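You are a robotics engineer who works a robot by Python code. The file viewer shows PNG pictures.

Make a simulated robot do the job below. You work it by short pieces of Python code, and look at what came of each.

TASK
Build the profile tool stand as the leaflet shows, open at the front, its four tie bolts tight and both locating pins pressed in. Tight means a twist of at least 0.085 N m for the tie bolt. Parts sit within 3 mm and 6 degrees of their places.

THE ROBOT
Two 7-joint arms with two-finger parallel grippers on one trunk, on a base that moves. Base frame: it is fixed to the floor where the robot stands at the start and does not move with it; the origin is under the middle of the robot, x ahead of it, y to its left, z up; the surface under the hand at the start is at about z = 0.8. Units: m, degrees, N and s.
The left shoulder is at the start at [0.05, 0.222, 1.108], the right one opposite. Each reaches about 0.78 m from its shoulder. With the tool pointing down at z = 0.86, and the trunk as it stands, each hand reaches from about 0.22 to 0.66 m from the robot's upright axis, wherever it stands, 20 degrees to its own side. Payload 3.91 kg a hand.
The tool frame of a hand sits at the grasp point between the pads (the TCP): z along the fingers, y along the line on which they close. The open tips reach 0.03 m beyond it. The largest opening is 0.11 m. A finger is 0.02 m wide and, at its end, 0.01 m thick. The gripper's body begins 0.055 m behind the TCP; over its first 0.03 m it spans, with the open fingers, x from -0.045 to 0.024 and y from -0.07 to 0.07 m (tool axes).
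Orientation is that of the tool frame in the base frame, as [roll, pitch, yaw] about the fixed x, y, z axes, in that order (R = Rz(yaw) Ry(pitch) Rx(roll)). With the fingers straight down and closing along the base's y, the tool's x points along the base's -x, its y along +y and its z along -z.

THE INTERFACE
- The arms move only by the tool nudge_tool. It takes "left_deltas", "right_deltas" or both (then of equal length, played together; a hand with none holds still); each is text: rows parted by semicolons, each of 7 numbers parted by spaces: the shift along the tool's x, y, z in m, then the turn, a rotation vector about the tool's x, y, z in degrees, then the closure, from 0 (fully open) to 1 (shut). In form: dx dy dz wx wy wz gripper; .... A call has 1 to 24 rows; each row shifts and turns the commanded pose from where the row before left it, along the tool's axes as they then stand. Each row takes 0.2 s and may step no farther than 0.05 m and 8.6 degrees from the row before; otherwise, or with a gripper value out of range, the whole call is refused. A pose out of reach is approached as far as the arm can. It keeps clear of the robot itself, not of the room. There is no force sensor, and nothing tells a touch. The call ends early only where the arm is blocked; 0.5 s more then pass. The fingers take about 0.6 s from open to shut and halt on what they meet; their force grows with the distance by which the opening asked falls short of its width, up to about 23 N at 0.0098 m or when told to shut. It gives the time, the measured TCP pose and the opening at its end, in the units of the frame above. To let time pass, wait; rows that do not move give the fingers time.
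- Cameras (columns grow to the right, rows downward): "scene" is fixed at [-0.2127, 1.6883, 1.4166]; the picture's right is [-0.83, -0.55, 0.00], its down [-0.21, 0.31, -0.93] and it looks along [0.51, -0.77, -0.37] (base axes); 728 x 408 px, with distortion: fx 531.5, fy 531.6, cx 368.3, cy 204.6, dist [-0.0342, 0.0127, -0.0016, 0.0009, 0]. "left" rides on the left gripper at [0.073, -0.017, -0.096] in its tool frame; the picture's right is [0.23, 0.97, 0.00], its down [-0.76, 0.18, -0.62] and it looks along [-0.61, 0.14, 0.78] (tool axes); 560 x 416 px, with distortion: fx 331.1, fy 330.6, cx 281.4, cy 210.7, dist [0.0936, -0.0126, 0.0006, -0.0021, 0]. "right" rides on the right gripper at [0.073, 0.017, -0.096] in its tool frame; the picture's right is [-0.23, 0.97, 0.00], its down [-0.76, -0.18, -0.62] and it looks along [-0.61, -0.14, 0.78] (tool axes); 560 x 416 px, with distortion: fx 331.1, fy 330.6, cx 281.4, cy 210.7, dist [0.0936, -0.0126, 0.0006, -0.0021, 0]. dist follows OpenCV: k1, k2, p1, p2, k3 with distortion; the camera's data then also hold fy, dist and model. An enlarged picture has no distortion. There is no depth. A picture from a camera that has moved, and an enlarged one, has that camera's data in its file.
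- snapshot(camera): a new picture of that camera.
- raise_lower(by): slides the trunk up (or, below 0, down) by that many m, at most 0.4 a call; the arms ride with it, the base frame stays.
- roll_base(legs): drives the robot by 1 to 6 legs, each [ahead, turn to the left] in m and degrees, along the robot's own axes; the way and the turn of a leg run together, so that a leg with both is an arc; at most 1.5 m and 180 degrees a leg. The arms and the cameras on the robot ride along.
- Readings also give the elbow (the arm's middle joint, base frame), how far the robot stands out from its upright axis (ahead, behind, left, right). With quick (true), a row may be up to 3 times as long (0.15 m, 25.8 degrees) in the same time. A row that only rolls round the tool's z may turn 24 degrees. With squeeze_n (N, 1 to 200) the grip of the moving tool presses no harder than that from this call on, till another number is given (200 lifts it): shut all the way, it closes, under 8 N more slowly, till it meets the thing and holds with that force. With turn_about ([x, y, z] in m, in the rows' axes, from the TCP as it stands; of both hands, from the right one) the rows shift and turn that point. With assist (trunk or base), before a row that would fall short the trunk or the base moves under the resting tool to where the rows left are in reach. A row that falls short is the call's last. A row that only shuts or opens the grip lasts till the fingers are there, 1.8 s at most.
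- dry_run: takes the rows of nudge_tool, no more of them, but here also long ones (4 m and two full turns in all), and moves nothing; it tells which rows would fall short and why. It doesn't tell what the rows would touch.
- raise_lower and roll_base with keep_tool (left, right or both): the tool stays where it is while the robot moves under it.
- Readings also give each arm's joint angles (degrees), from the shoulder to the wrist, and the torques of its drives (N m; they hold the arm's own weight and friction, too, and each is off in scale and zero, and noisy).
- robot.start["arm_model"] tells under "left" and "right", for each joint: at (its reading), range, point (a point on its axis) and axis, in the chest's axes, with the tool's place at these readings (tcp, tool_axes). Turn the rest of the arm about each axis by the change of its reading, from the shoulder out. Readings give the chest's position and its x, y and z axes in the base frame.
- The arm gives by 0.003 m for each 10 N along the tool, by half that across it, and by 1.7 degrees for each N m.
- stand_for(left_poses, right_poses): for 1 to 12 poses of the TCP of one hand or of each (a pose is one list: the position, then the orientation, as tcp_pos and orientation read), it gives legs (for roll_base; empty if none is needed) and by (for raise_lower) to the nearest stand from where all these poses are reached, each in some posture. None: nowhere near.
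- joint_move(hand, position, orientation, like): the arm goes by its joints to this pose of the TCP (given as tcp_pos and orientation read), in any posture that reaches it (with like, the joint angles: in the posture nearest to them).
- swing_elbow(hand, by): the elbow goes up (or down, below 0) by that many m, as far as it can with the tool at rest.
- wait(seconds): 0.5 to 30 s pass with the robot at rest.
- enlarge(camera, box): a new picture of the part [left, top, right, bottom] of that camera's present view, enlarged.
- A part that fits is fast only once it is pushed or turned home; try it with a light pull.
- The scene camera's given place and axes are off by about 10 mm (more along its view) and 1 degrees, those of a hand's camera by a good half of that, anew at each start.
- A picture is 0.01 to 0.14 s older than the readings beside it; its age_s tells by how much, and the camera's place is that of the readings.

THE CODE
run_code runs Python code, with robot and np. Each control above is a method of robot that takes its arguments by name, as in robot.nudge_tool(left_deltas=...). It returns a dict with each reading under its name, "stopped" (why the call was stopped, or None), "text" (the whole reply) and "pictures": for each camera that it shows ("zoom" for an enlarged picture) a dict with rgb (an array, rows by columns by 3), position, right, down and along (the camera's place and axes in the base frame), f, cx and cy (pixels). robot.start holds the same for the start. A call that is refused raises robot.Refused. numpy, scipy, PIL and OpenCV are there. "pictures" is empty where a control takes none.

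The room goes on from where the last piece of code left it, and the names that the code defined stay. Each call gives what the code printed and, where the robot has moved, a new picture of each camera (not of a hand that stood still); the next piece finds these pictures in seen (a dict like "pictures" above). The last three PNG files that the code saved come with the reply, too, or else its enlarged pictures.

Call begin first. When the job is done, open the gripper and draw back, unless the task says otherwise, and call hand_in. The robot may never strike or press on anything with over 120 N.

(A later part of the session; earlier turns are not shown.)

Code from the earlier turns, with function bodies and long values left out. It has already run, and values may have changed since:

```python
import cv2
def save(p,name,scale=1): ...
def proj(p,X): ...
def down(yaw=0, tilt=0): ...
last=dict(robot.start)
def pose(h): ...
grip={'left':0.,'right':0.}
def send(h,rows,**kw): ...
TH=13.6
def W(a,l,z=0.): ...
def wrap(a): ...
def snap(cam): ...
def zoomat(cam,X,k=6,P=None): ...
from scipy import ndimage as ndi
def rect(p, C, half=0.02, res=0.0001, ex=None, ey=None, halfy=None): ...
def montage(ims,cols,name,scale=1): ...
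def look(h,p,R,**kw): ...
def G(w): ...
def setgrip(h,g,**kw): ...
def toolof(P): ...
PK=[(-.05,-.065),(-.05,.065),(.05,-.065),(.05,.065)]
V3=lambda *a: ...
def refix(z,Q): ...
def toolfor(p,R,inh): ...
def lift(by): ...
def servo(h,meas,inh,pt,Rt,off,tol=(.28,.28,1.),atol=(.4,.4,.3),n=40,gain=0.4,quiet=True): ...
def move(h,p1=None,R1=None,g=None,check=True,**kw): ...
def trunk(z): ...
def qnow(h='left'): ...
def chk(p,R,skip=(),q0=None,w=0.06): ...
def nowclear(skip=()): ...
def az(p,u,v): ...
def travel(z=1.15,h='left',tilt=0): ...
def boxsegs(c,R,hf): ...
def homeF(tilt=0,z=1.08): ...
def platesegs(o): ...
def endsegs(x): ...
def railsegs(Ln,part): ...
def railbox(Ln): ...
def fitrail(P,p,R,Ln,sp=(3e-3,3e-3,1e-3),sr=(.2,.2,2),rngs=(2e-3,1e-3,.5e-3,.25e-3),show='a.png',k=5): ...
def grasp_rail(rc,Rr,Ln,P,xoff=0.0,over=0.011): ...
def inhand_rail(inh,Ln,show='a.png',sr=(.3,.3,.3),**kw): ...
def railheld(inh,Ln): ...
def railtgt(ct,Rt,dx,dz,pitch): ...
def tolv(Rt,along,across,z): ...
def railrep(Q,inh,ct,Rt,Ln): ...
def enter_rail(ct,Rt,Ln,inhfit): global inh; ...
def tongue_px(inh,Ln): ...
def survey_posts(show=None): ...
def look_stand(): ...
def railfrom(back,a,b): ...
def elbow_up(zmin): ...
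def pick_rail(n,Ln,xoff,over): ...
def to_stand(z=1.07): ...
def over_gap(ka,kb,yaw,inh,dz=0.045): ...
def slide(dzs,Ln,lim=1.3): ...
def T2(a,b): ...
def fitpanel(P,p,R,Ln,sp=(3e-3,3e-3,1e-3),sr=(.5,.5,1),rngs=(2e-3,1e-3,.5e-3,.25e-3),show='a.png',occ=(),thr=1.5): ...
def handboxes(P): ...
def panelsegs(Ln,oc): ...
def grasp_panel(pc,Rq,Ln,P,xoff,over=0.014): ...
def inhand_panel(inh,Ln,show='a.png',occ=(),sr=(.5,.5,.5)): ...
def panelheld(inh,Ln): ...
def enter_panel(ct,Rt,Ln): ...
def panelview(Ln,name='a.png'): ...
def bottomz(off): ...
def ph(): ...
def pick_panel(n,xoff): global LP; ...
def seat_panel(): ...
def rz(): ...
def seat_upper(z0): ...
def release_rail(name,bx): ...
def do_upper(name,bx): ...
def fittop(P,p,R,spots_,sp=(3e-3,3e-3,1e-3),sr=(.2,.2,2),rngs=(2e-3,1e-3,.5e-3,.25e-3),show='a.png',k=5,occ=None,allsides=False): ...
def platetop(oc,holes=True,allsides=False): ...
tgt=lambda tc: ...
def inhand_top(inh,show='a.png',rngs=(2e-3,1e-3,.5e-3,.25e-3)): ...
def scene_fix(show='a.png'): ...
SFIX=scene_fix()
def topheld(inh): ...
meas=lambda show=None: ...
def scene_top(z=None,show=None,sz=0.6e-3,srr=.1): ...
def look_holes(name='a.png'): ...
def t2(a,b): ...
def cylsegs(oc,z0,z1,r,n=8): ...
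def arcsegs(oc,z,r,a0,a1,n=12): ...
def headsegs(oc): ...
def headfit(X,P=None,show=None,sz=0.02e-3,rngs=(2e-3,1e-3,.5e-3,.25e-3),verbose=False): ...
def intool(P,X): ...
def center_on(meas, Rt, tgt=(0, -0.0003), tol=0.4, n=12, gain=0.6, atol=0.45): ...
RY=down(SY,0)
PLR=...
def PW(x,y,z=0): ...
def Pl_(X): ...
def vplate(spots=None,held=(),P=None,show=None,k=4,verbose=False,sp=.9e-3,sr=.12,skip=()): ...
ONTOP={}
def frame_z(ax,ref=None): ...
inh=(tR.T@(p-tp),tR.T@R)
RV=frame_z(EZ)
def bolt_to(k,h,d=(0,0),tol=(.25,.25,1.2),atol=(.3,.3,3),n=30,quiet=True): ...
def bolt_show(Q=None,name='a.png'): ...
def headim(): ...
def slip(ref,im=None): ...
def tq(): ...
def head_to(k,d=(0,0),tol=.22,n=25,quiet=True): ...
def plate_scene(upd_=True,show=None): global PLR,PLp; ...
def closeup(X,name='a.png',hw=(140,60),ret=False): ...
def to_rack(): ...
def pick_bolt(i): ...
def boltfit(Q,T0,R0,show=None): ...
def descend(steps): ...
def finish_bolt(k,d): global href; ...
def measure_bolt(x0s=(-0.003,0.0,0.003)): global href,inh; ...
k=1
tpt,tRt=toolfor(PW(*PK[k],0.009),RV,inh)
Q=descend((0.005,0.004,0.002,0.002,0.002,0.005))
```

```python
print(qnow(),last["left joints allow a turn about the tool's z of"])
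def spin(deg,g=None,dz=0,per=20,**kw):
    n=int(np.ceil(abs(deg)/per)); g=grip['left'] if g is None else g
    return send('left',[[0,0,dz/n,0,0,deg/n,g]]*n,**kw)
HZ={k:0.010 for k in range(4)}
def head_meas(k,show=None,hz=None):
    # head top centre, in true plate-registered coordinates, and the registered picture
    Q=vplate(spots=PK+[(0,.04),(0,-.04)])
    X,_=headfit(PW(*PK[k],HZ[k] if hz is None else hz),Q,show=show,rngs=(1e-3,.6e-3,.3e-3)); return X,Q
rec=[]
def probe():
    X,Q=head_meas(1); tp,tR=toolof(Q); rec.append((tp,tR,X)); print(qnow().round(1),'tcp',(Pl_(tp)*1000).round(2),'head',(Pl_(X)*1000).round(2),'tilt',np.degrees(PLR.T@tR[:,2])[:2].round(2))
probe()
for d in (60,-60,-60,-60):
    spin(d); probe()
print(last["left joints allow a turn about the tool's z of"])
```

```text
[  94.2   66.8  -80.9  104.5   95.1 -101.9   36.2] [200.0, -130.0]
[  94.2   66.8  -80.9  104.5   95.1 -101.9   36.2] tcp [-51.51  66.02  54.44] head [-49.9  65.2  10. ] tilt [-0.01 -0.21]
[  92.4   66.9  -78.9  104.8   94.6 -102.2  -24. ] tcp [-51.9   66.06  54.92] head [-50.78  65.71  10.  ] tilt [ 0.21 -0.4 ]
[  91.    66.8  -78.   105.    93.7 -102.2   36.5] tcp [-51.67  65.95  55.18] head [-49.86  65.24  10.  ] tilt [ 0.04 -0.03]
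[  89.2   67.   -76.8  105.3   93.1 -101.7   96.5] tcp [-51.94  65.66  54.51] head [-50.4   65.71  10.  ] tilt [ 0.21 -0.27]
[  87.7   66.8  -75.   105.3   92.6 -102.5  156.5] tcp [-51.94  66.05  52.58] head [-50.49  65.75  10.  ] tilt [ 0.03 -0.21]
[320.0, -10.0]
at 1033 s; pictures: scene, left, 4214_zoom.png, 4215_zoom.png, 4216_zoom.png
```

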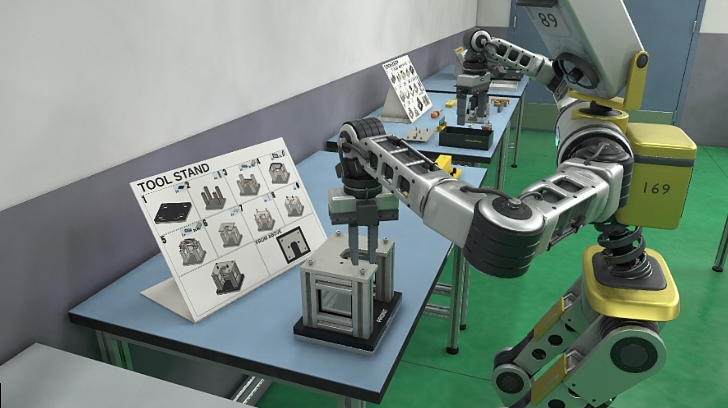

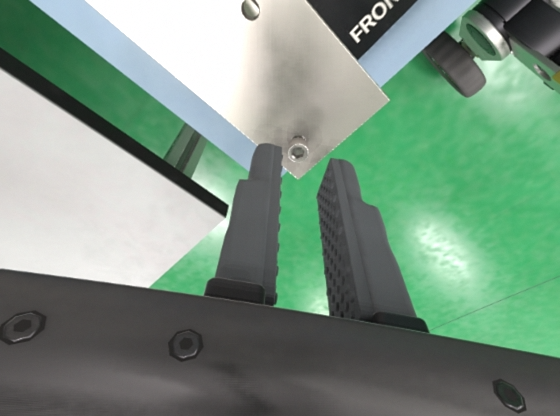

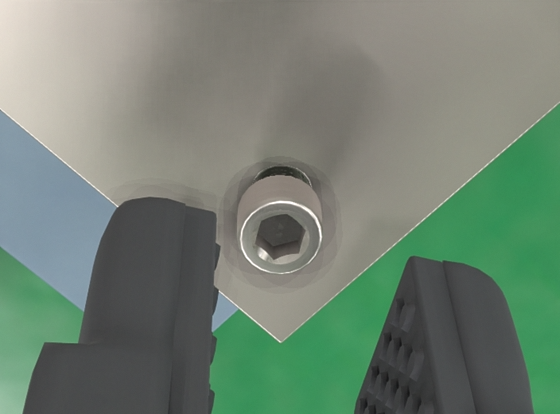

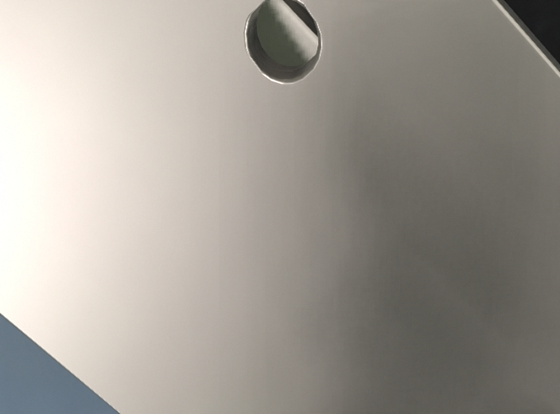

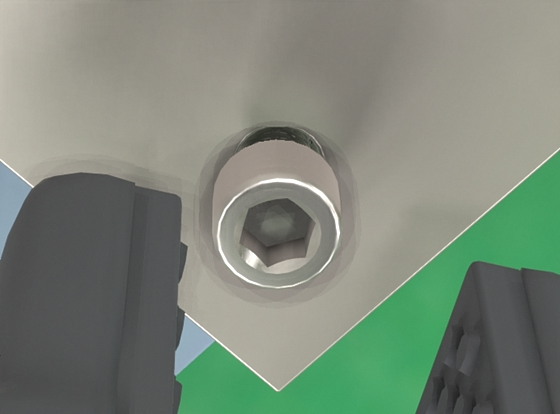

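```python
ALLS=PK+[(0,.04),(0,-.04)]
def tool_to(k,h,d=(0,0),tol=(.3,.3,1.0),atol=(.45,.45,180),n=25,quiet=True):
    # tool axis vertical through bolt k, fingertips h above the plate; yaw kept
    p,R=pose('left'); yaw=np.degrees(np.arctan2(-R[1,0],-R[0,0])); Rt=down(yaw,0)
    pt=PW(PK[k][0]+d[0]/1000,PK[k][1]+d[1]/1000,h); ih=(V3(0,0,0.030),np.eye(3))
    r=servo('left',lambda: vplate(spots=ALLS),ih,pt,Rt,np.zeros(3),tol=tol,atol=atol,n=n,quiet=quiet)
    return r
def tips(Q=None):
    Q=vplate(spots=ALLS) if Q is None else Q; tp,tR=toolof(Q); return Pl_(tp+tR@[0,0,.03])*1000
spin(qnow()[6]-36)
setgrip('left',G(0.017))
tool_to(1,0.022,(-0.2,0.4),tol=(.35,.35,3))
t=tips(); lift(-(t[2]-9)/1000); print(tips())
t=tips(); lift(-(t[2]-3)/1000); print(tips()); closeup(PW(*PK[1],0.006))
```

```text
width 0.0165
servo ok 3 [0.3  0.15 0.13] [-0.15 -0.18  0.04]
[-49.6821  65.4286   9.6741]
[-50.0367  65.9109   2.5685]
at 1038 s; pictures: scene, right, left, a.png
```

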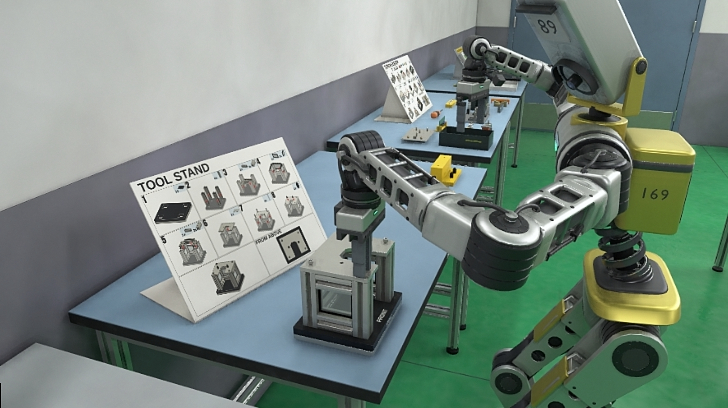

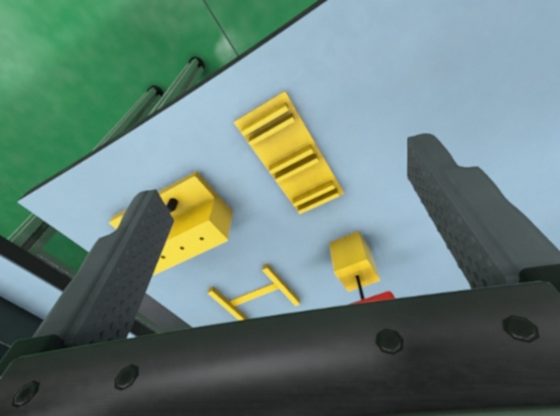

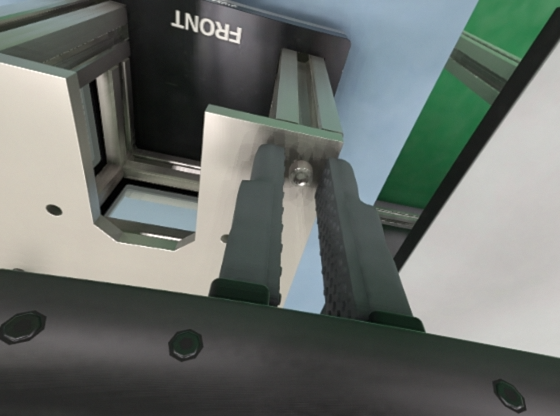

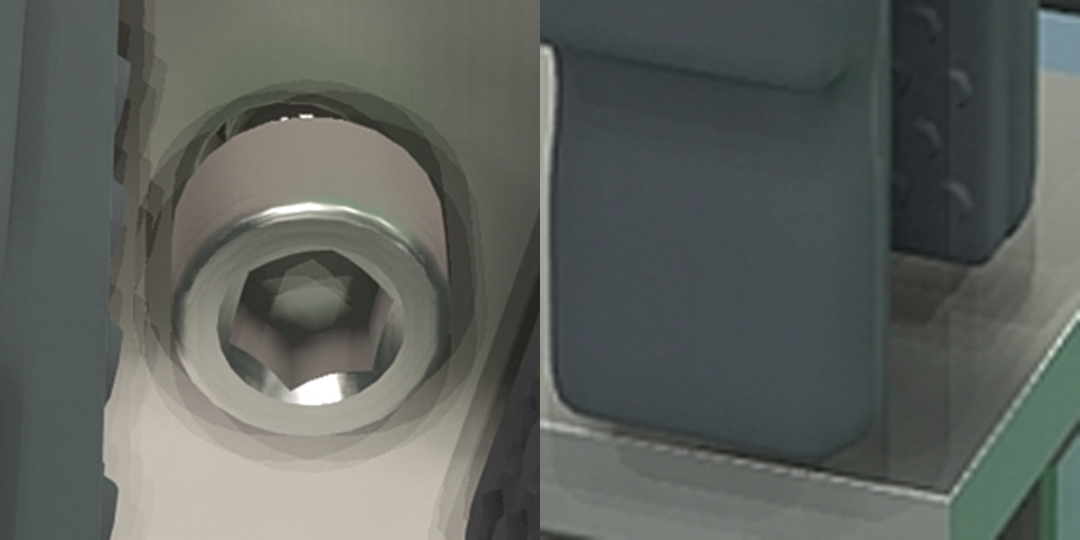

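```python
def stroke(sq=8,j0=158,j1=-155,dz=0.0,back=True):
    spin(qnow()[6]-j0)
    send('left',[[0,0,0,0,0,0,1.0]],squeeze_n=sq); w=last['left_width']
    t1=tq(); spin(qnow()[6]-j1,g=1.0,dz=dz,squeeze_n=sq); t2=tq(); w2=last['left_width']
    send('left',[[0,0,0,0,0,0,G(0.017)]])
    print('w',w,w2,'q',qnow().round(0),'tq',(t2-t1).round(2))
stroke()
spin(qnow()[6]-106); a=closeup(PW(*PK[1],0.006),ret=True)
spin(qnow()[6]-36); b=closeup(PW(*PK[1],0.006),ret=True); print(tips())
montage([b[0],a[1]],2,'a.png'); plate_scene(False)
```

```text
w 0.0094 0.0096 q [  80.   66.  -68.  105.   90. -103. -155.] tq [-0.19 -0.51  0.26  0.88  0.37  0.3  -0.04]
[-49.3103  65.3934   2.2253]
fit: n 514 / 515 med|e| mm 0.041 in0.1: 0.80 moved [-0.04  0.02  0.01] [-0.   -0.    0.01]
plate [-0.03 -0.17  0.13] [-0.03 -0.05 -0.01]
at 1050 s; pictures: scene, a.png
```

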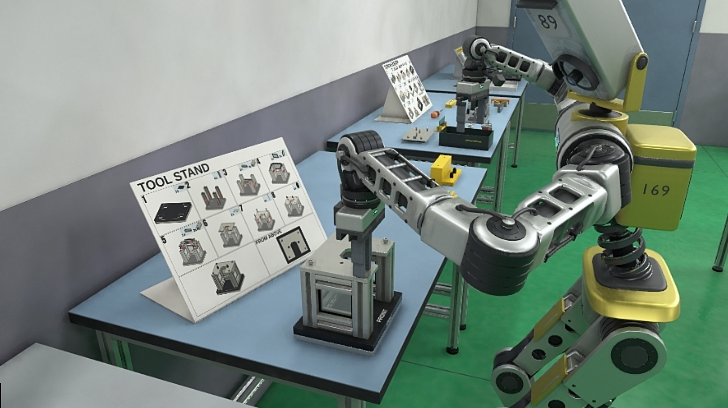

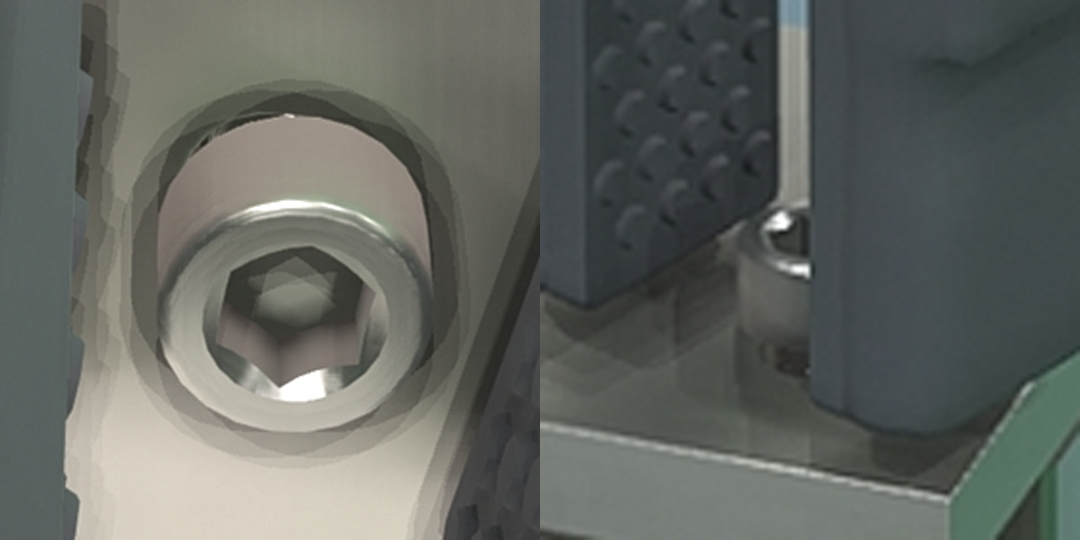

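```python
def scene_crop(X,w=45,size=360):
    Ps=refix(snap('scene'),SFIX); z=refix(zoomat('scene',X,6,Ps),SFIX); u,v=proj(z,X)[0]
    s=size/(2*w); M=np.array([[s,0,size/2-s*u],[0,s,size/2-s*v]]); im=cv2.warpAffine(z['rgb'].astype(np.uint8),M,(size,size),flags=cv2.INTER_CUBIC)
    return im,z,M
def head_crop(k,hs=(0.006,0.010)):
    X=PW(*PK[k],0.005); im,z,M=scene_crop(X); im=(255*(im/255.)**0.8).astype(np.uint8)
    for h in hs:
        uv=proj(z,PW(*PK[k],h))[0]; u,v=M@np.r_[uv,1]
        for s in(-1,1): cv2.line(im,(int(u+s*62),int(round(v))),(int(u+s*95),int(round(v))),(255,0,0),1)
    return im
ims=[]
for i in range(3):
    spin(qnow()[6]-150); ims.append(head_crop(1)); stroke()
spin(qnow()[6]-150); ims.append(head_crop(1)); montage(ims,4,'a.png')
spin(qnow()[6]-36); print(tips()); plate_scene(False)
```

```text
w 0.0089 0.0089 q [  78.   66.  -67.  106.   89. -103. -155.] tq [ 0.4  -0.81  0.96  0.69 -0.02  0.4  -0.01]
w 0.0089 0.0094 q [  80.   66.  -68.  105.   89. -103. -155.] tq [ 1.35 -1.83  0.53 -0.13  0.09  0.41 -0.04]
w 0.0088 0.0082 q [  75.   66.  -64.  106.   88. -103. -155.] tq [-0.59  0.16 -0.05  0.69  0.14 -0.17  0.  ]
[-49.9555  65.8231   1.9991]
fit: n 514 / 515 med|e| mm 0.041 in0.1: 0.81 moved [-0.01  0.02  0.01] [-0.  0. -0.]
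plate [-0.   -0.17  0.13] [-0.03 -0.04 -0.02]
at 1082 s; pictures: scene, a.png
```

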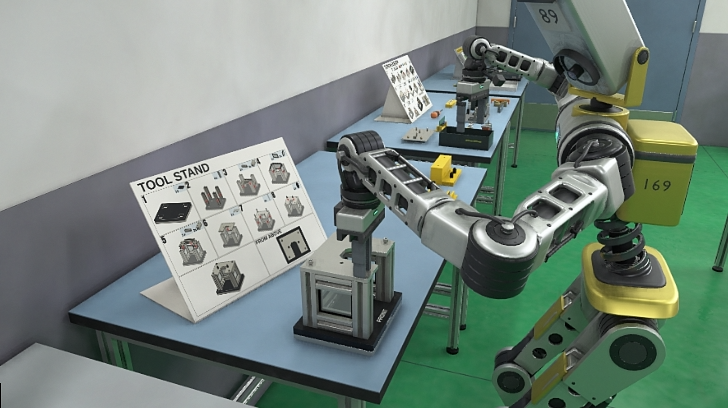

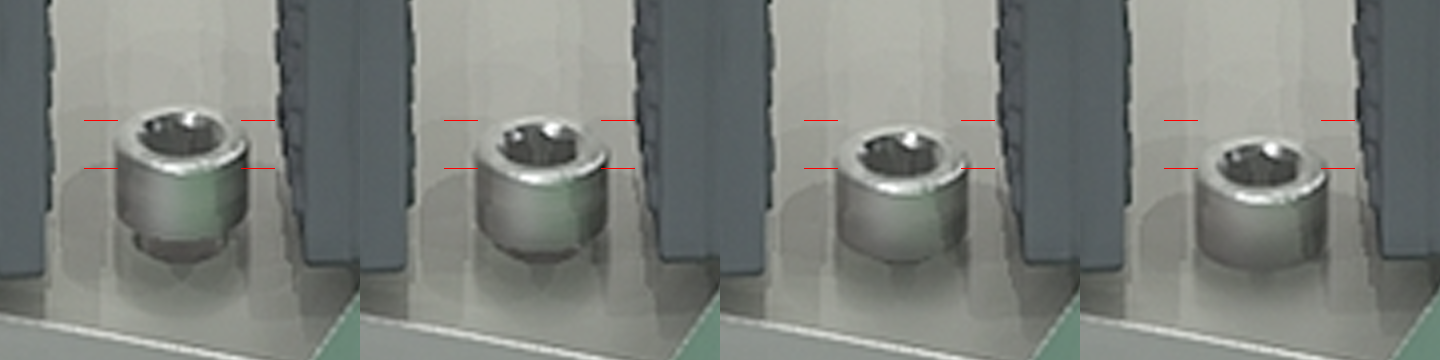

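```python
def go_bolt(k,d=(0,0)):
    send('left',[[0,0,0,0,0,0,G(0.017)]]); spin(qnow()[6]-36) if abs(qnow()[6]-36)>3 else None
    t=tips(); lift((24-t[2])/1000)
    move('left',PW(*PK[k],0.054),RY,verbose=False); elbow_up(last['chest position'][2]-0.02)
    tool_to(k,0.022,d,tol=(.35,.35,3))
    t=tips(); lift(-(t[2]-9)/1000); t=tips(); print(t)
    assert np.abs(t[:2]-np.array(PK[k])*1000).max()<1.8
    if np.abs(t[:2]-np.array(PK[k])*1000-d).max()>0.6: tool_to(k,0.009,d,tol=(.4,.4,2)); t=tips()
    lift(-(t[2]-2.8)/1000); print(tips(),qnow())
def run_down(k,n,name='a.png',sq=8):
    ims=[]
    for i in range(n):
        spin(qnow()[6]-155); ims.append(head_crop(k)); stroke(sq)
    spin(qnow()[6]-155); ims.append(head_crop(k)); montage(ims,5,name,0.8)
    spin(qnow()[6]-36); print(tips()); plate_scene(False)
go_bolt(2,(0,0.3)); run_down(2,2)
```

```text
servo ok 6 [0.12 0.32 0.36] [-0.05  0.09  0.05]
[ 49.9375 -64.5207   8.9354]
[ 50.1914 -63.9527   2.635 ] [  81.9   35.5  -71.4   82.8   81.6 -102.8   43. ]
w 0.009 0.0095 q [  85.   36.  -77.   83.   85.  -99. -154.] tq [ 0.42 -1.93  0.26  0.19  0.29  0.26  0.  ]
w 0.0086 0.0086 q [  86.   36.  -79.   83.   86.  -99. -155.] tq [ 0.25 -0.14  1.07  0.22  0.06  0.2   0.03]
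[ 49.8509 -64.0962   2.2607]
fit: n 1071 / 1073 med|e| mm 0.054 in0.1: 0.71 moved [-0.02  0.15  0.02] [-0.01 -0.01 -0.01]
plate [ 0.03 -0.04  0.14] [-0.04 -0.05 -0.03]
at 1110 s; pictures: scene, left, a.png
```

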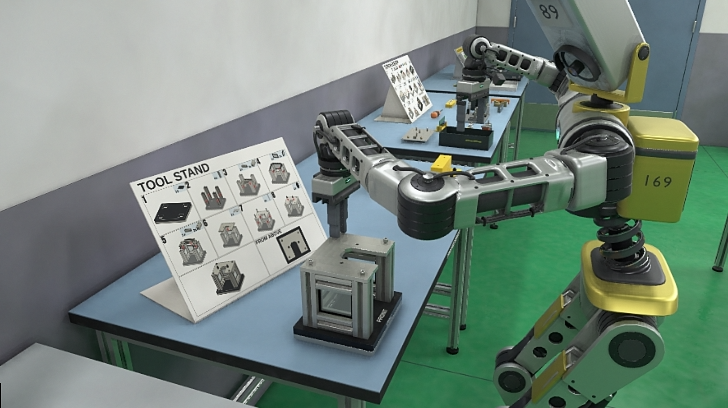

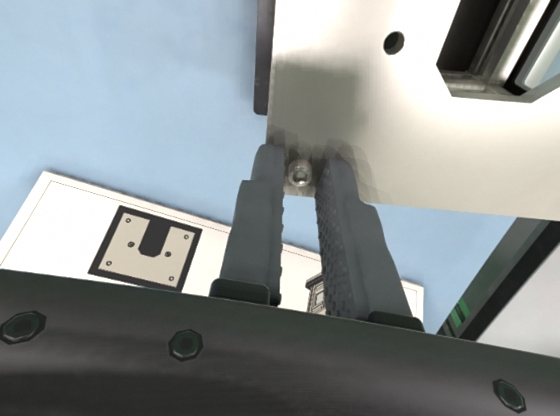

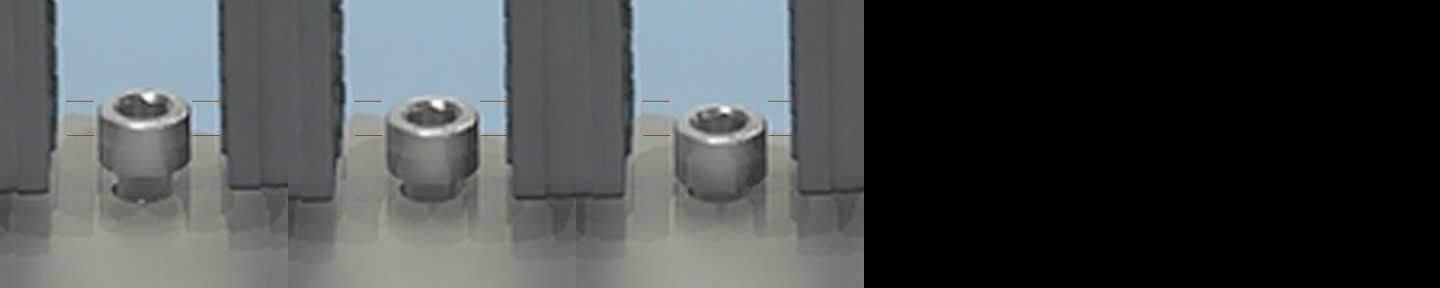

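```python
plate_scene()
run_down(2,2,'a.png')
go_bolt(3,(0,0.1)); run_down(3,4,'b.png')
```

```text
fit: n 1070 / 1073 med|e| mm 0.053 in0.1: 0.71 moved [-0.02  0.15  0.02] [-0.01 -0.01 -0.01]
plate [ 0.03 -0.04  0.14] [-0.04 -0.05 -0.03]
w 0.0088 0.0083 q [  88.   36.  -79.   83.   87.  -99. -154.] tq [ 0.08 -1.69  0.65 -0.67 -0.15  0.57 -0.04]
w 0.0082 0.0079 q [  89.   36.  -80.   83.   88.  -99. -155.] tq [ 0.56 -0.78  0.33  0.13 -0.08 -0.12  0.08]
[ 50.4382 -64.8627   2.668 ]
fit: n 1068 / 1071 med|e| mm 0.053 in0.1: 0.71 moved [-0.01  0.02  0.02] [-0.01 -0.   -0.01]
plate [ 0.02 -0.02  0.16] [-0.05 -0.05 -0.03]
servo ok 1 [0.33 0.17 0.35] [0.32 0.22 0.02]
[50.1666 65.0483  9.2891]
[49.3485 65.4208  3.5929] [  84.8   49.3  -74.8   77.9   84.  -100.5   25. ]
w 0.0091 0.009 q [  87.   50.  -77.   78.   85. -100. -155.] tq [ 0.56 -2.18  0.93 -0.23  0.17  1.   -0.1 ]
w 0.0088 0.009 q [  85.   49.  -76.   77.   85. -100. -155.] tq [ 0.34 -0.68  0.68 -0.71 -0.34  0.64 -0.07]
w 0.0081 0.0079 q [  84.   49.  -75.   78.   84. -100. -155.] tq [ 1.59 -1.89  0.8   0.02  0.36  0.11  0.04]
w 0.0081 0.008 q [  85.   49.  -75.   78.   84. -100. -154.] tq [ 0.89 -1.91  1.18  0.33  0.22  0.39 -0.02]
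[49.7968 65.2561  2.4877]
fit: n 989 / 991 med|e| mm 0.046 in0.1: 0.79 moved [ 0.02 -0.11  0.  ] [0.02 0.01 0.01]
plate [ 0.03 -0.16  0.15] [-0.02 -0.04 -0.02]
at 1177 s; pictures: scene, left, a.png, b.png
```

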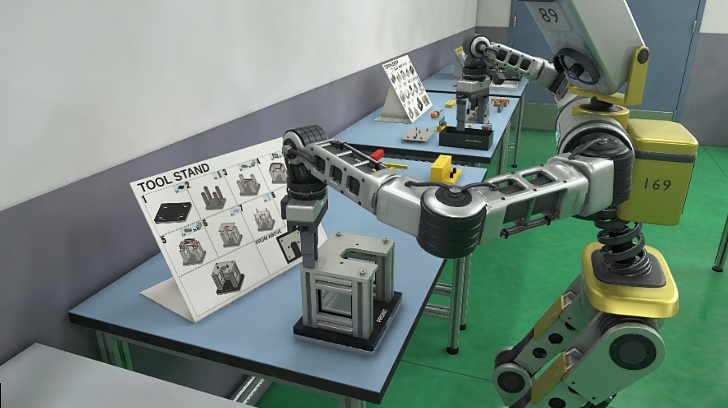

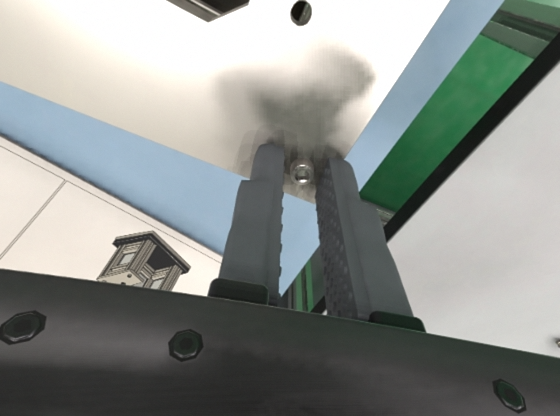

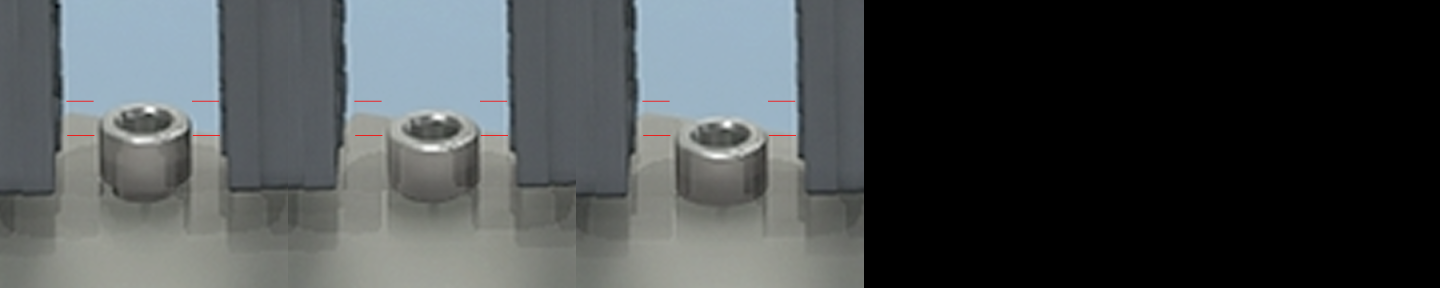

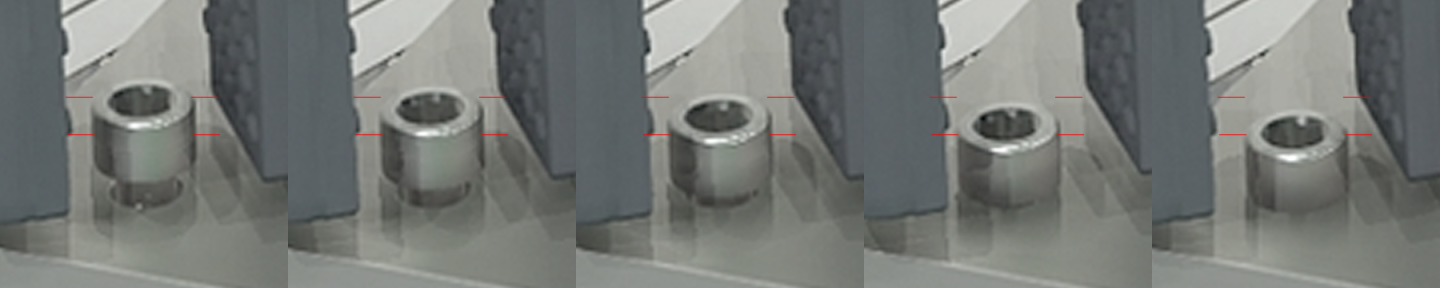

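```python
plate_scene()
go_bolt(0,(0,0.1)); run_down(0,4,'a.png')
t=tips(); lift(-(t[2]-1.8)/1000) if t[2]>2.3 else None
run_down(0,1,'b.png')
```

```text
fit: n 989 / 991 med|e| mm 0.046 in0.1: 0.80 moved [ 0.02 -0.11  0.  ] [0.02 0.01 0.01]
plate [ 0.03 -0.16  0.15] [-0.02 -0.04 -0.02]
servo ok 1 [-0.04  0.29  0.98] [ 0.11  0.11 -0.05]
[-49.4904 -64.2527   8.6677]
servo ok 4 [ 0.06  0.31 -0.27] [ 0.12  0.19 -0.04]
[-50.327  -65.7609   3.948 ] [  81.9   48.9  -74.3  110.7   88.4 -100.9   58.3]
w 0.009 0.0091 q [  83.   49.  -75.  111.   89. -101. -155.] tq [-1.25 -0.73 -0.12  0.62  0.4   0.42  0.02]
w 0.009 0.0093 q [  83.   49.  -76.  110.   89. -100. -155.] tq [ 0.31 -1.22  0.87  0.87  0.14  0.5   0.01]
w 0.008 0.0079 q [  82.   49.  -76.  111.   88. -100. -155.] tq [0.53 0.31 0.74 0.74 0.42 0.01 0.11]
w 0.0091 0.0079 q [  82.   49.  -76.  110.   88.  -99. -155.] tq [ 1.07 -0.58  0.89 -0.06  0.22  0.25  0.04]
[-49.7037 -65.6378   2.8661]
fit: n 1083 / 1083 med|e| mm 0.060 in0.1: 0.68 moved [0.04 0.05 0.01] [0.01 0.   0.04]
plate [ 0.07 -0.12  0.15] [-0.01 -0.04  0.02]
w 0.009 0.009 q [  80.   49.  -74.  111.   87. -100. -155.] tq [ 0.25 -1.1   0.41 -0.08  0.03  0.46  0.06]
[-49.2799 -64.9859   2.393 ]
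fit: n 1093 / 1093 med|e| mm 0.060 in0.1: 0.66 moved [0.04 0.02 0.01] [ 0.02 -0.    0.04]
plate [ 0.07 -0.15  0.15] [-0.01 -0.05  0.02]
at 1239 s; pictures: scene, left, a.png, b.png
```

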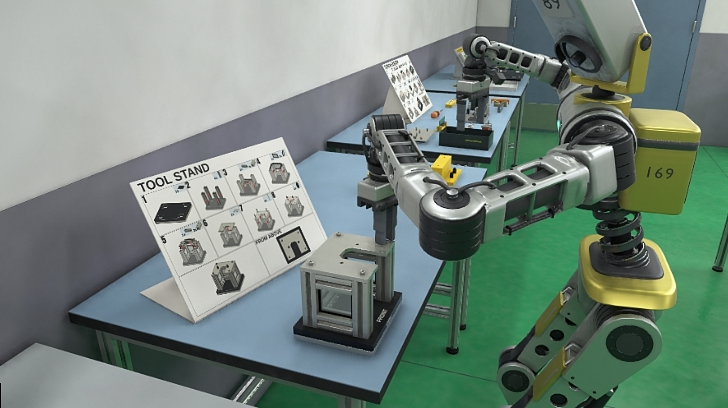

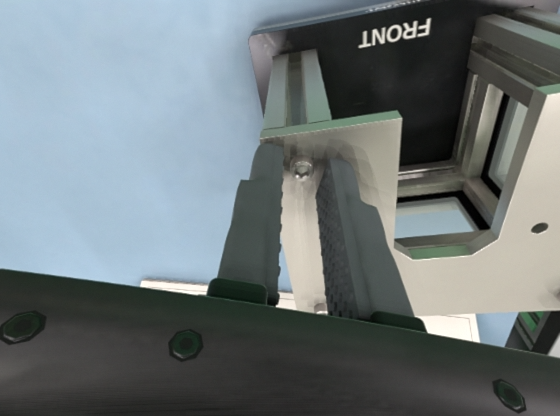

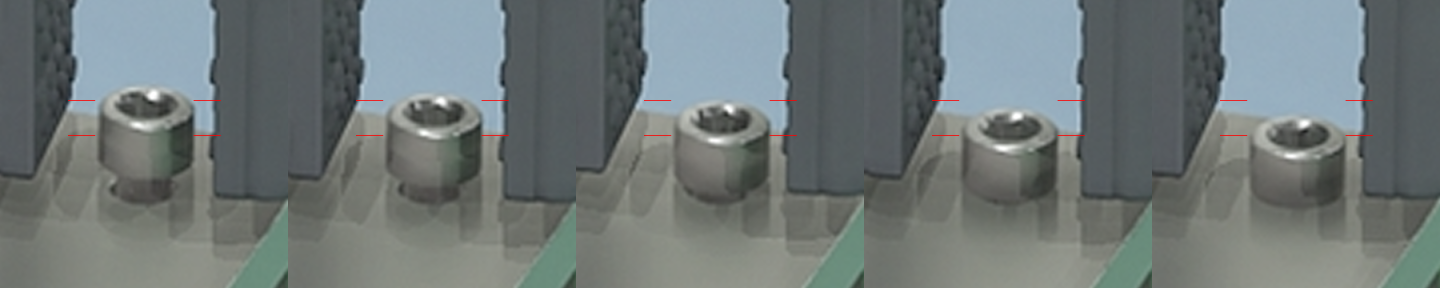

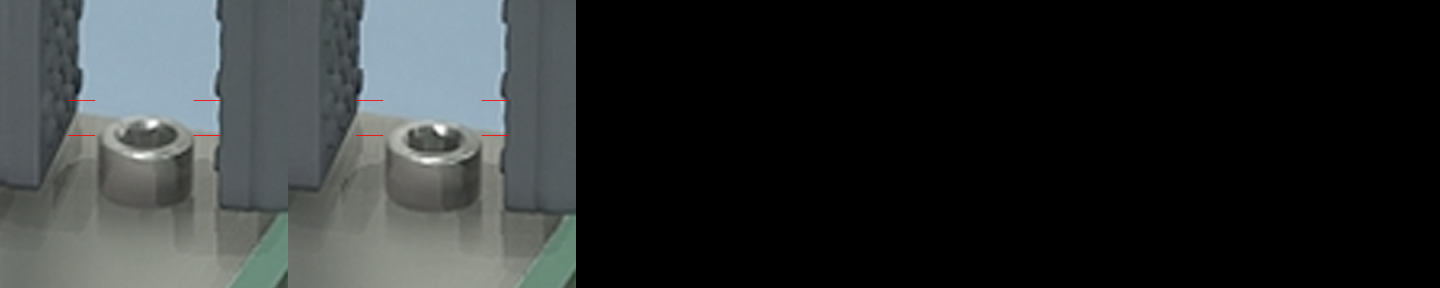

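```python
def hexangle(k,hz=0.0061,Q=None,ret=False):
    Q=vplate(spots=ALLS) if Q is None else Q
    X=PW(*PK[k],hz); z=refix(zoomat('left',X,6,Q),Q); res=4e-5
    im,f=rect(z,X,0.007,res,-PLR[:,1],-PLR[:,0]); n=im.shape[0]//2
    g=cv2.GaussianBlur(np.log(im.astype(np.float32).mean(2)+10),(0,0),1.5); gy,gx=np.gradient(g)
    oc=Pl_(Q['position'])-Pl_(X); ph=np.degrees(np.arctan2(oc[1],oc[0]))
    def uv(x,y): return n-y/res,n-x/res
    # centre: far outer rim + near bright chamfer ring + near socket edges
    best=(-9,)
    cx,cy=np.meshgrid(np.arange(-1.2,1.21,.06)*1e-3,np.arange(-1.2,1.21,.06)*1e-3); cx=cx.ravel()[:,None]; cy=cy.ravel()[:,None]
    t=np.radians(ph+np.linspace(-75,75,25)); u,v=uv(cx+.00475*np.cos(t),cy+.00475*np.sin(t)); ring=0
    for r_,w_ in((.0047,1),(.0043,-.5),(.0051,-.5)):
        u,v=uv(cx+r_*np.cos(t),cy+r_*np.sin(t)); ring=ring+w_*ndi.map_coordinates(g,[v,u],order=1).mean(1)
    i=ring.argmax(); c0=np.array([cx[i,0],cy[i,0]])
    cx,cy=np.meshgrid(c0[0]+np.arange(-.3,.31,.05)*1e-3,c0[1]+np.arange(-.3,.31,.05)*1e-3); cx=cx.ravel()[:,None]; cy=cy.ravel()[:,None]
    for a in np.arange(0,60,1.):
        P_=[];N_=[]
        for j in range(6):
            an=np.radians(a+30+60*j); nn=np.array([np.cos(an),np.sin(an)]); tt=np.array([-nn[1],nn[0]])
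            for s in np.linspace(-1.25,1.25,9)*1e-3:
                pt=nn*.00257+tt*s
                if abs(wrap(np.degrees(np.arctan2(pt[1],pt[0]))-ph))<80: P_.append(pt); N_.append(nn)
        P_=np.array(P_);N_=np.array(N_); u,v=uv(cx+P_[:,0],cy+P_[:,1])
        s=(-ndi.map_coordinates(gx,[v,u],order=1)*N_[:,1]-ndi.map_coordinates(gy,[v,u],order=1)*N_[:,0]).mean(1); i=s.argmax()
        if s[i]>best[0]: best=(s[i],a,cx[i,0],cy[i,0])
    _,a,x,y=best; im=(255*(im/255.)**0.8).astype(np.uint8)
    for j in range(6):
        an=np.radians(a+60*j); p1=uv(x+.0031*np.cos(an),y+.0031*np.sin(an)); p2=uv(x+.0042*np.cos(an),y+.0042*np.sin(an))
        cv2.line(im,(int(p1[0]),int(p1[1])),(int(p2[0]),int(p2[1])),(255,0,0),1,cv2.LINE_AA)
    print('bolt',k,'corner angle',a,'centre',round(x*1e3,2),round(y*1e3,2))
    return a,np.array([x,y]),im
plate_scene()
a0,c0,i0=hexangle(0)
stroke(8,36,-54); spin(qnow()[6]-36)
a1,c1,i1=hexangle(0); montage([i0,i1],2,'a.png',1.5)
```

```text
fit: n 1093 / 1093 med|e| mm 0.060 in0.1: 0.66 moved [0.04 0.02 0.01] [ 0.02 -0.    0.04]
plate [ 0.07 -0.15  0.15] [-0.01 -0.05  0.02]
bolt 0 corner angle 50.0 centre -1.34 0.67
w 0.0083 0.009 q [  76.   49.  -71.  111.   85. -101.  -54.] tq [ 1.04 -0.6   0.48 -0.45 -0.52  0.34 -0.01]
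bolt 0 corner angle 50.0 centre -0.98 0.6
at 1245 s; pictures: scene, a.png
```

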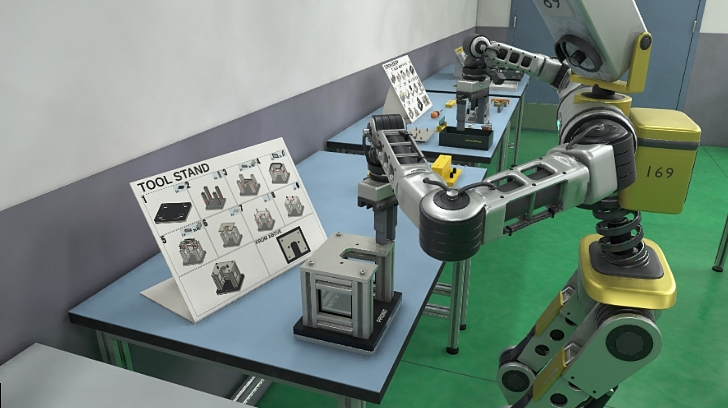

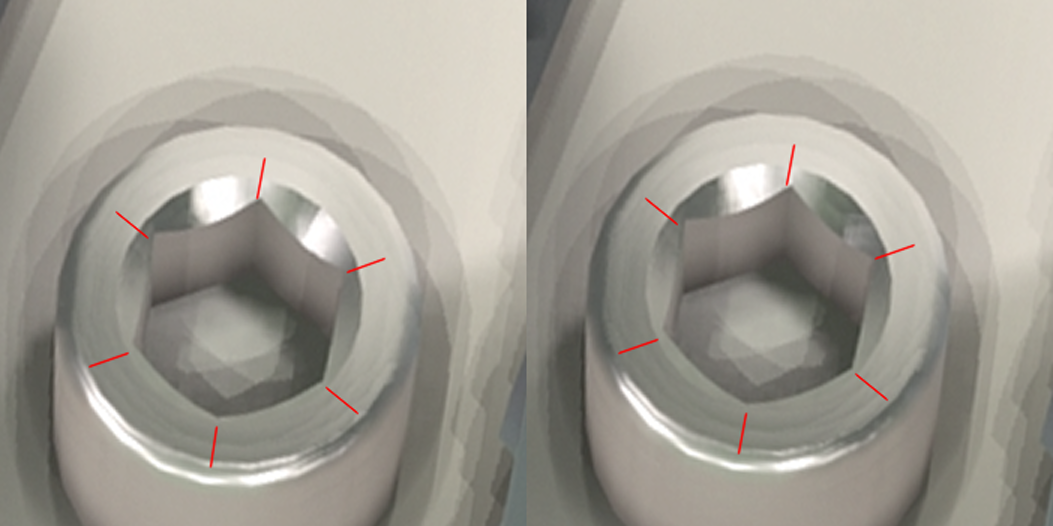

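```python
def seat(k):
    go_bolt(k,(0,0.1)); t=tips()
    if t[2]>2.6: lift(-(t[2]-2.0)/1000)
    spin(qnow()[6]-155); s0=head_crop(k); stroke(8); spin(qnow()[6]-155); s1=head_crop(k); spin(qnow()[6]-36)
    a0,c0,i0=hexangle(k); stroke(8,36,-54); spin(qnow()[6]-36); a1,c1,i1=hexangle(k)
    return [s0,s1,i0,i1]
ims=[]
for k in (3,1,2): ims+=seat(k)
montage(ims,4,'a.png',0.9); plate_scene()
```

```text
servo ok 1 [0.16 0.31 0.52] [-0.18  0.03  0.01]
[50.0615 65.2965 10.0665]
[50.2117 65.1363  1.6871] [ 82.5  49.7 -76.4  78.1  83.6 -96.6  25. ]
w 0.0084 0.009 q [  85.   50.  -80.   78.   85.  -96. -154.] tq [-0.25 -2.38  0.3   0.02  0.38  0.42  0.01]
bolt 3 corner angle 37.0 centre -0.85 0.78
w 0.0094 0.0087 q [ 85.  50. -79.  78.  85. -96. -54.] tq [-0.65  0.96  0.09 -0.55 -0.41 -0.25 -0.16]
bolt 3 corner angle 52.0 centre -0.66 0.78
servo ok 1 [0.07 0.28 0.09] [-0.2   0.27  0.21]
[-49.6893  65.1374   9.0404]
[-49.6774  65.0944   2.8657] [ 79.9  67.  -75.  105.8  88.  -96.6  35.9]
w 0.0093 0.0091 q [  77.   67.  -72.  106.   86.  -97. -155.] tq [-0.84 -0.22 -0.07  1.02  0.72  0.04  0.02]
bolt 1 corner angle 35.0 centre -0.75 0.78
w 0.0097 0.0089 q [ 76.  67. -71. 106.  87. -98. -54.] tq [ 0.11  0.65  0.61 -1.02 -0.99  0.07 -0.04]
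bolt 1 corner angle 37.0 centre -0.85 0.72
servo ok 3 [-0.07  0.32  0.5 ] [0.14 0.22 0.02]
[ 49.6706 -64.357    9.2414]
[ 49.8274 -64.3163   2.6846] [ 82.4  36.  -75.1  82.9  82.5 -99.7  43.1]
w 0.0093 0.0086 q [  87.   37.  -81.   83.   87.  -97. -154.] tq [-0.88 -0.63  0.11 -0.46  0.25 -0.14 -0.02]
bolt 2 corner angle 30.0 centre -0.9 0.42
w 0.0088 0.0084 q [ 87.  37. -79.  83.  86. -98. -54.] tq [ 0.09 -0.26  0.49 -0.47 -0.48  0.37 -0.08]
bolt 2 corner angle 37.0 centre -0.92 0.6
fit: n 1070 / 1073 med|e| mm 0.054 in0.1: 0.72 moved [-0.05  0.15  0.02] [-0.02 -0.   -0.04]
plate [0.05 0.01 0.17] [-0.03 -0.04 -0.02]
at 1315 s; pictures: scene, right, left, a.png
```

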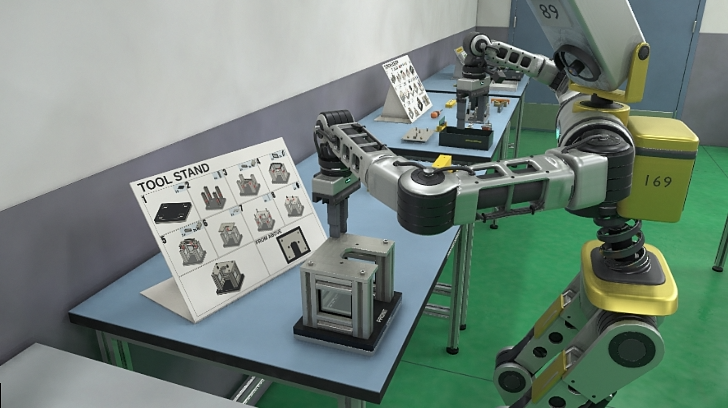

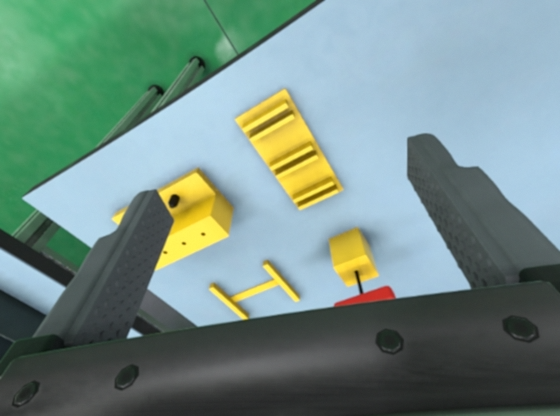

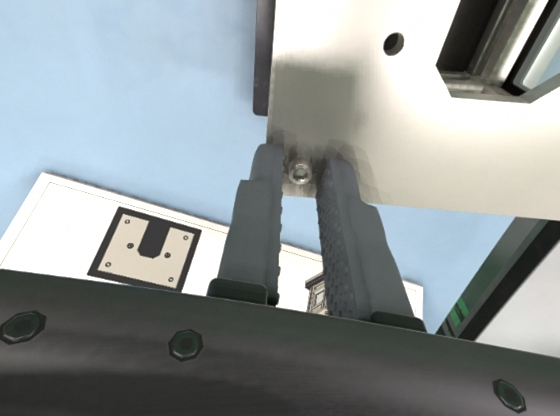

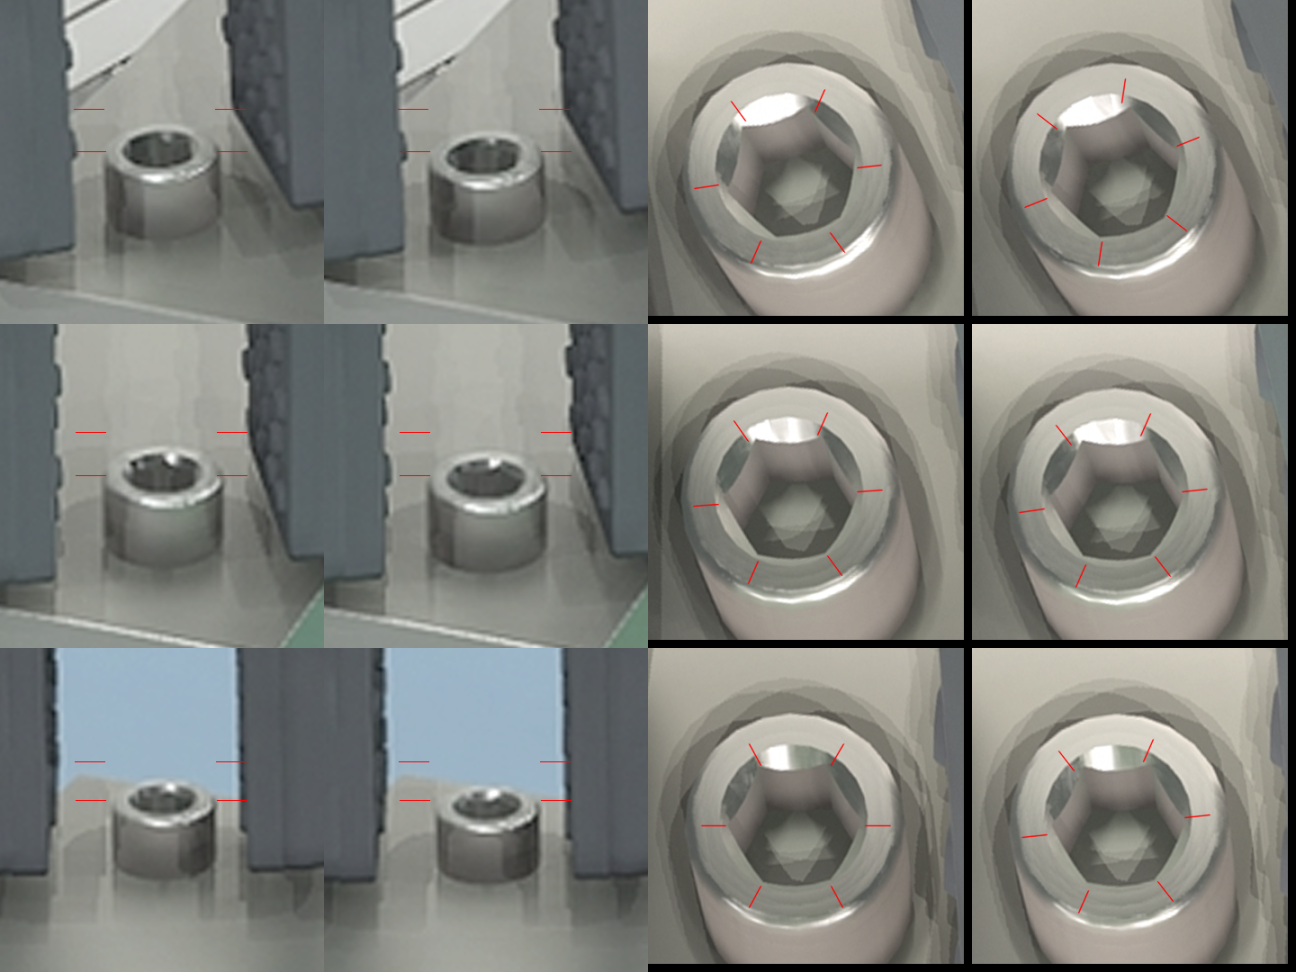

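```python
lift(0.03); setgrip('left',G(0.05),squeeze_n=200)
for k in range(4): ONTOP['b%d'%k]=(*PK[k],.0055,.0065)
to_rack()
KX=W(.303,.135,.92)
R1=down(TH,8); chk(W(.24,.135,1.02),R1)
PA=look('left',W(.235,.135,1.02),R1); zA=zoomat('left',KX-[0,0,.02],2.5,PA); save(zA,'a.png',2)
R2=down(TH-80,12); chk(W(.30,.21,1.02),R2)
PB=look('left',W(.28,.21,1.02),R2); zB=zoomat('left',KX-[0,0,.02],2.5,PB); save(zB,'b.png',2); nowclear()
```

```text
width 0.0505
base [-0.341   0.5681] hd -83.2 reading [-0.0637, 0.5698, -69.6]
base [-0.2993  0.223 ] hd -83.5 reading [0.0594, 0.2429, -69.9]
base [-0.299   0.2226] hd -62.0 reading [0.0567, 0.2423, -48.4]
ik [ 39.  96. -44. 120.  84. -84.  89.] err 0.0 margin 24.0 (np.float64(0.071), 'key', 'fing')
left at [0.5986 0.2851 1.0213] err mm [-1.4  1.   1.3] deg [ 0.12 -0.07  0.31] w 0.0505
ik [ 66. 111. -76. 108. 100. -68. -21.] err 0.0 margin 36.0 (np.float64(0.064), 'key', 'fing')
left at [0.6275 0.367  1.0213] err mm [ 1.4 -0.5  1.3] deg [-0.24 -0.21 -0.28] w 0.0505
q [ 80.6 112.  -85.4 113.   95.4 -73.1 -18. ] (np.float64(0.064), 'key', 'fing')
at 1333 s; pictures: scene, right, left, a.png, b.png
```

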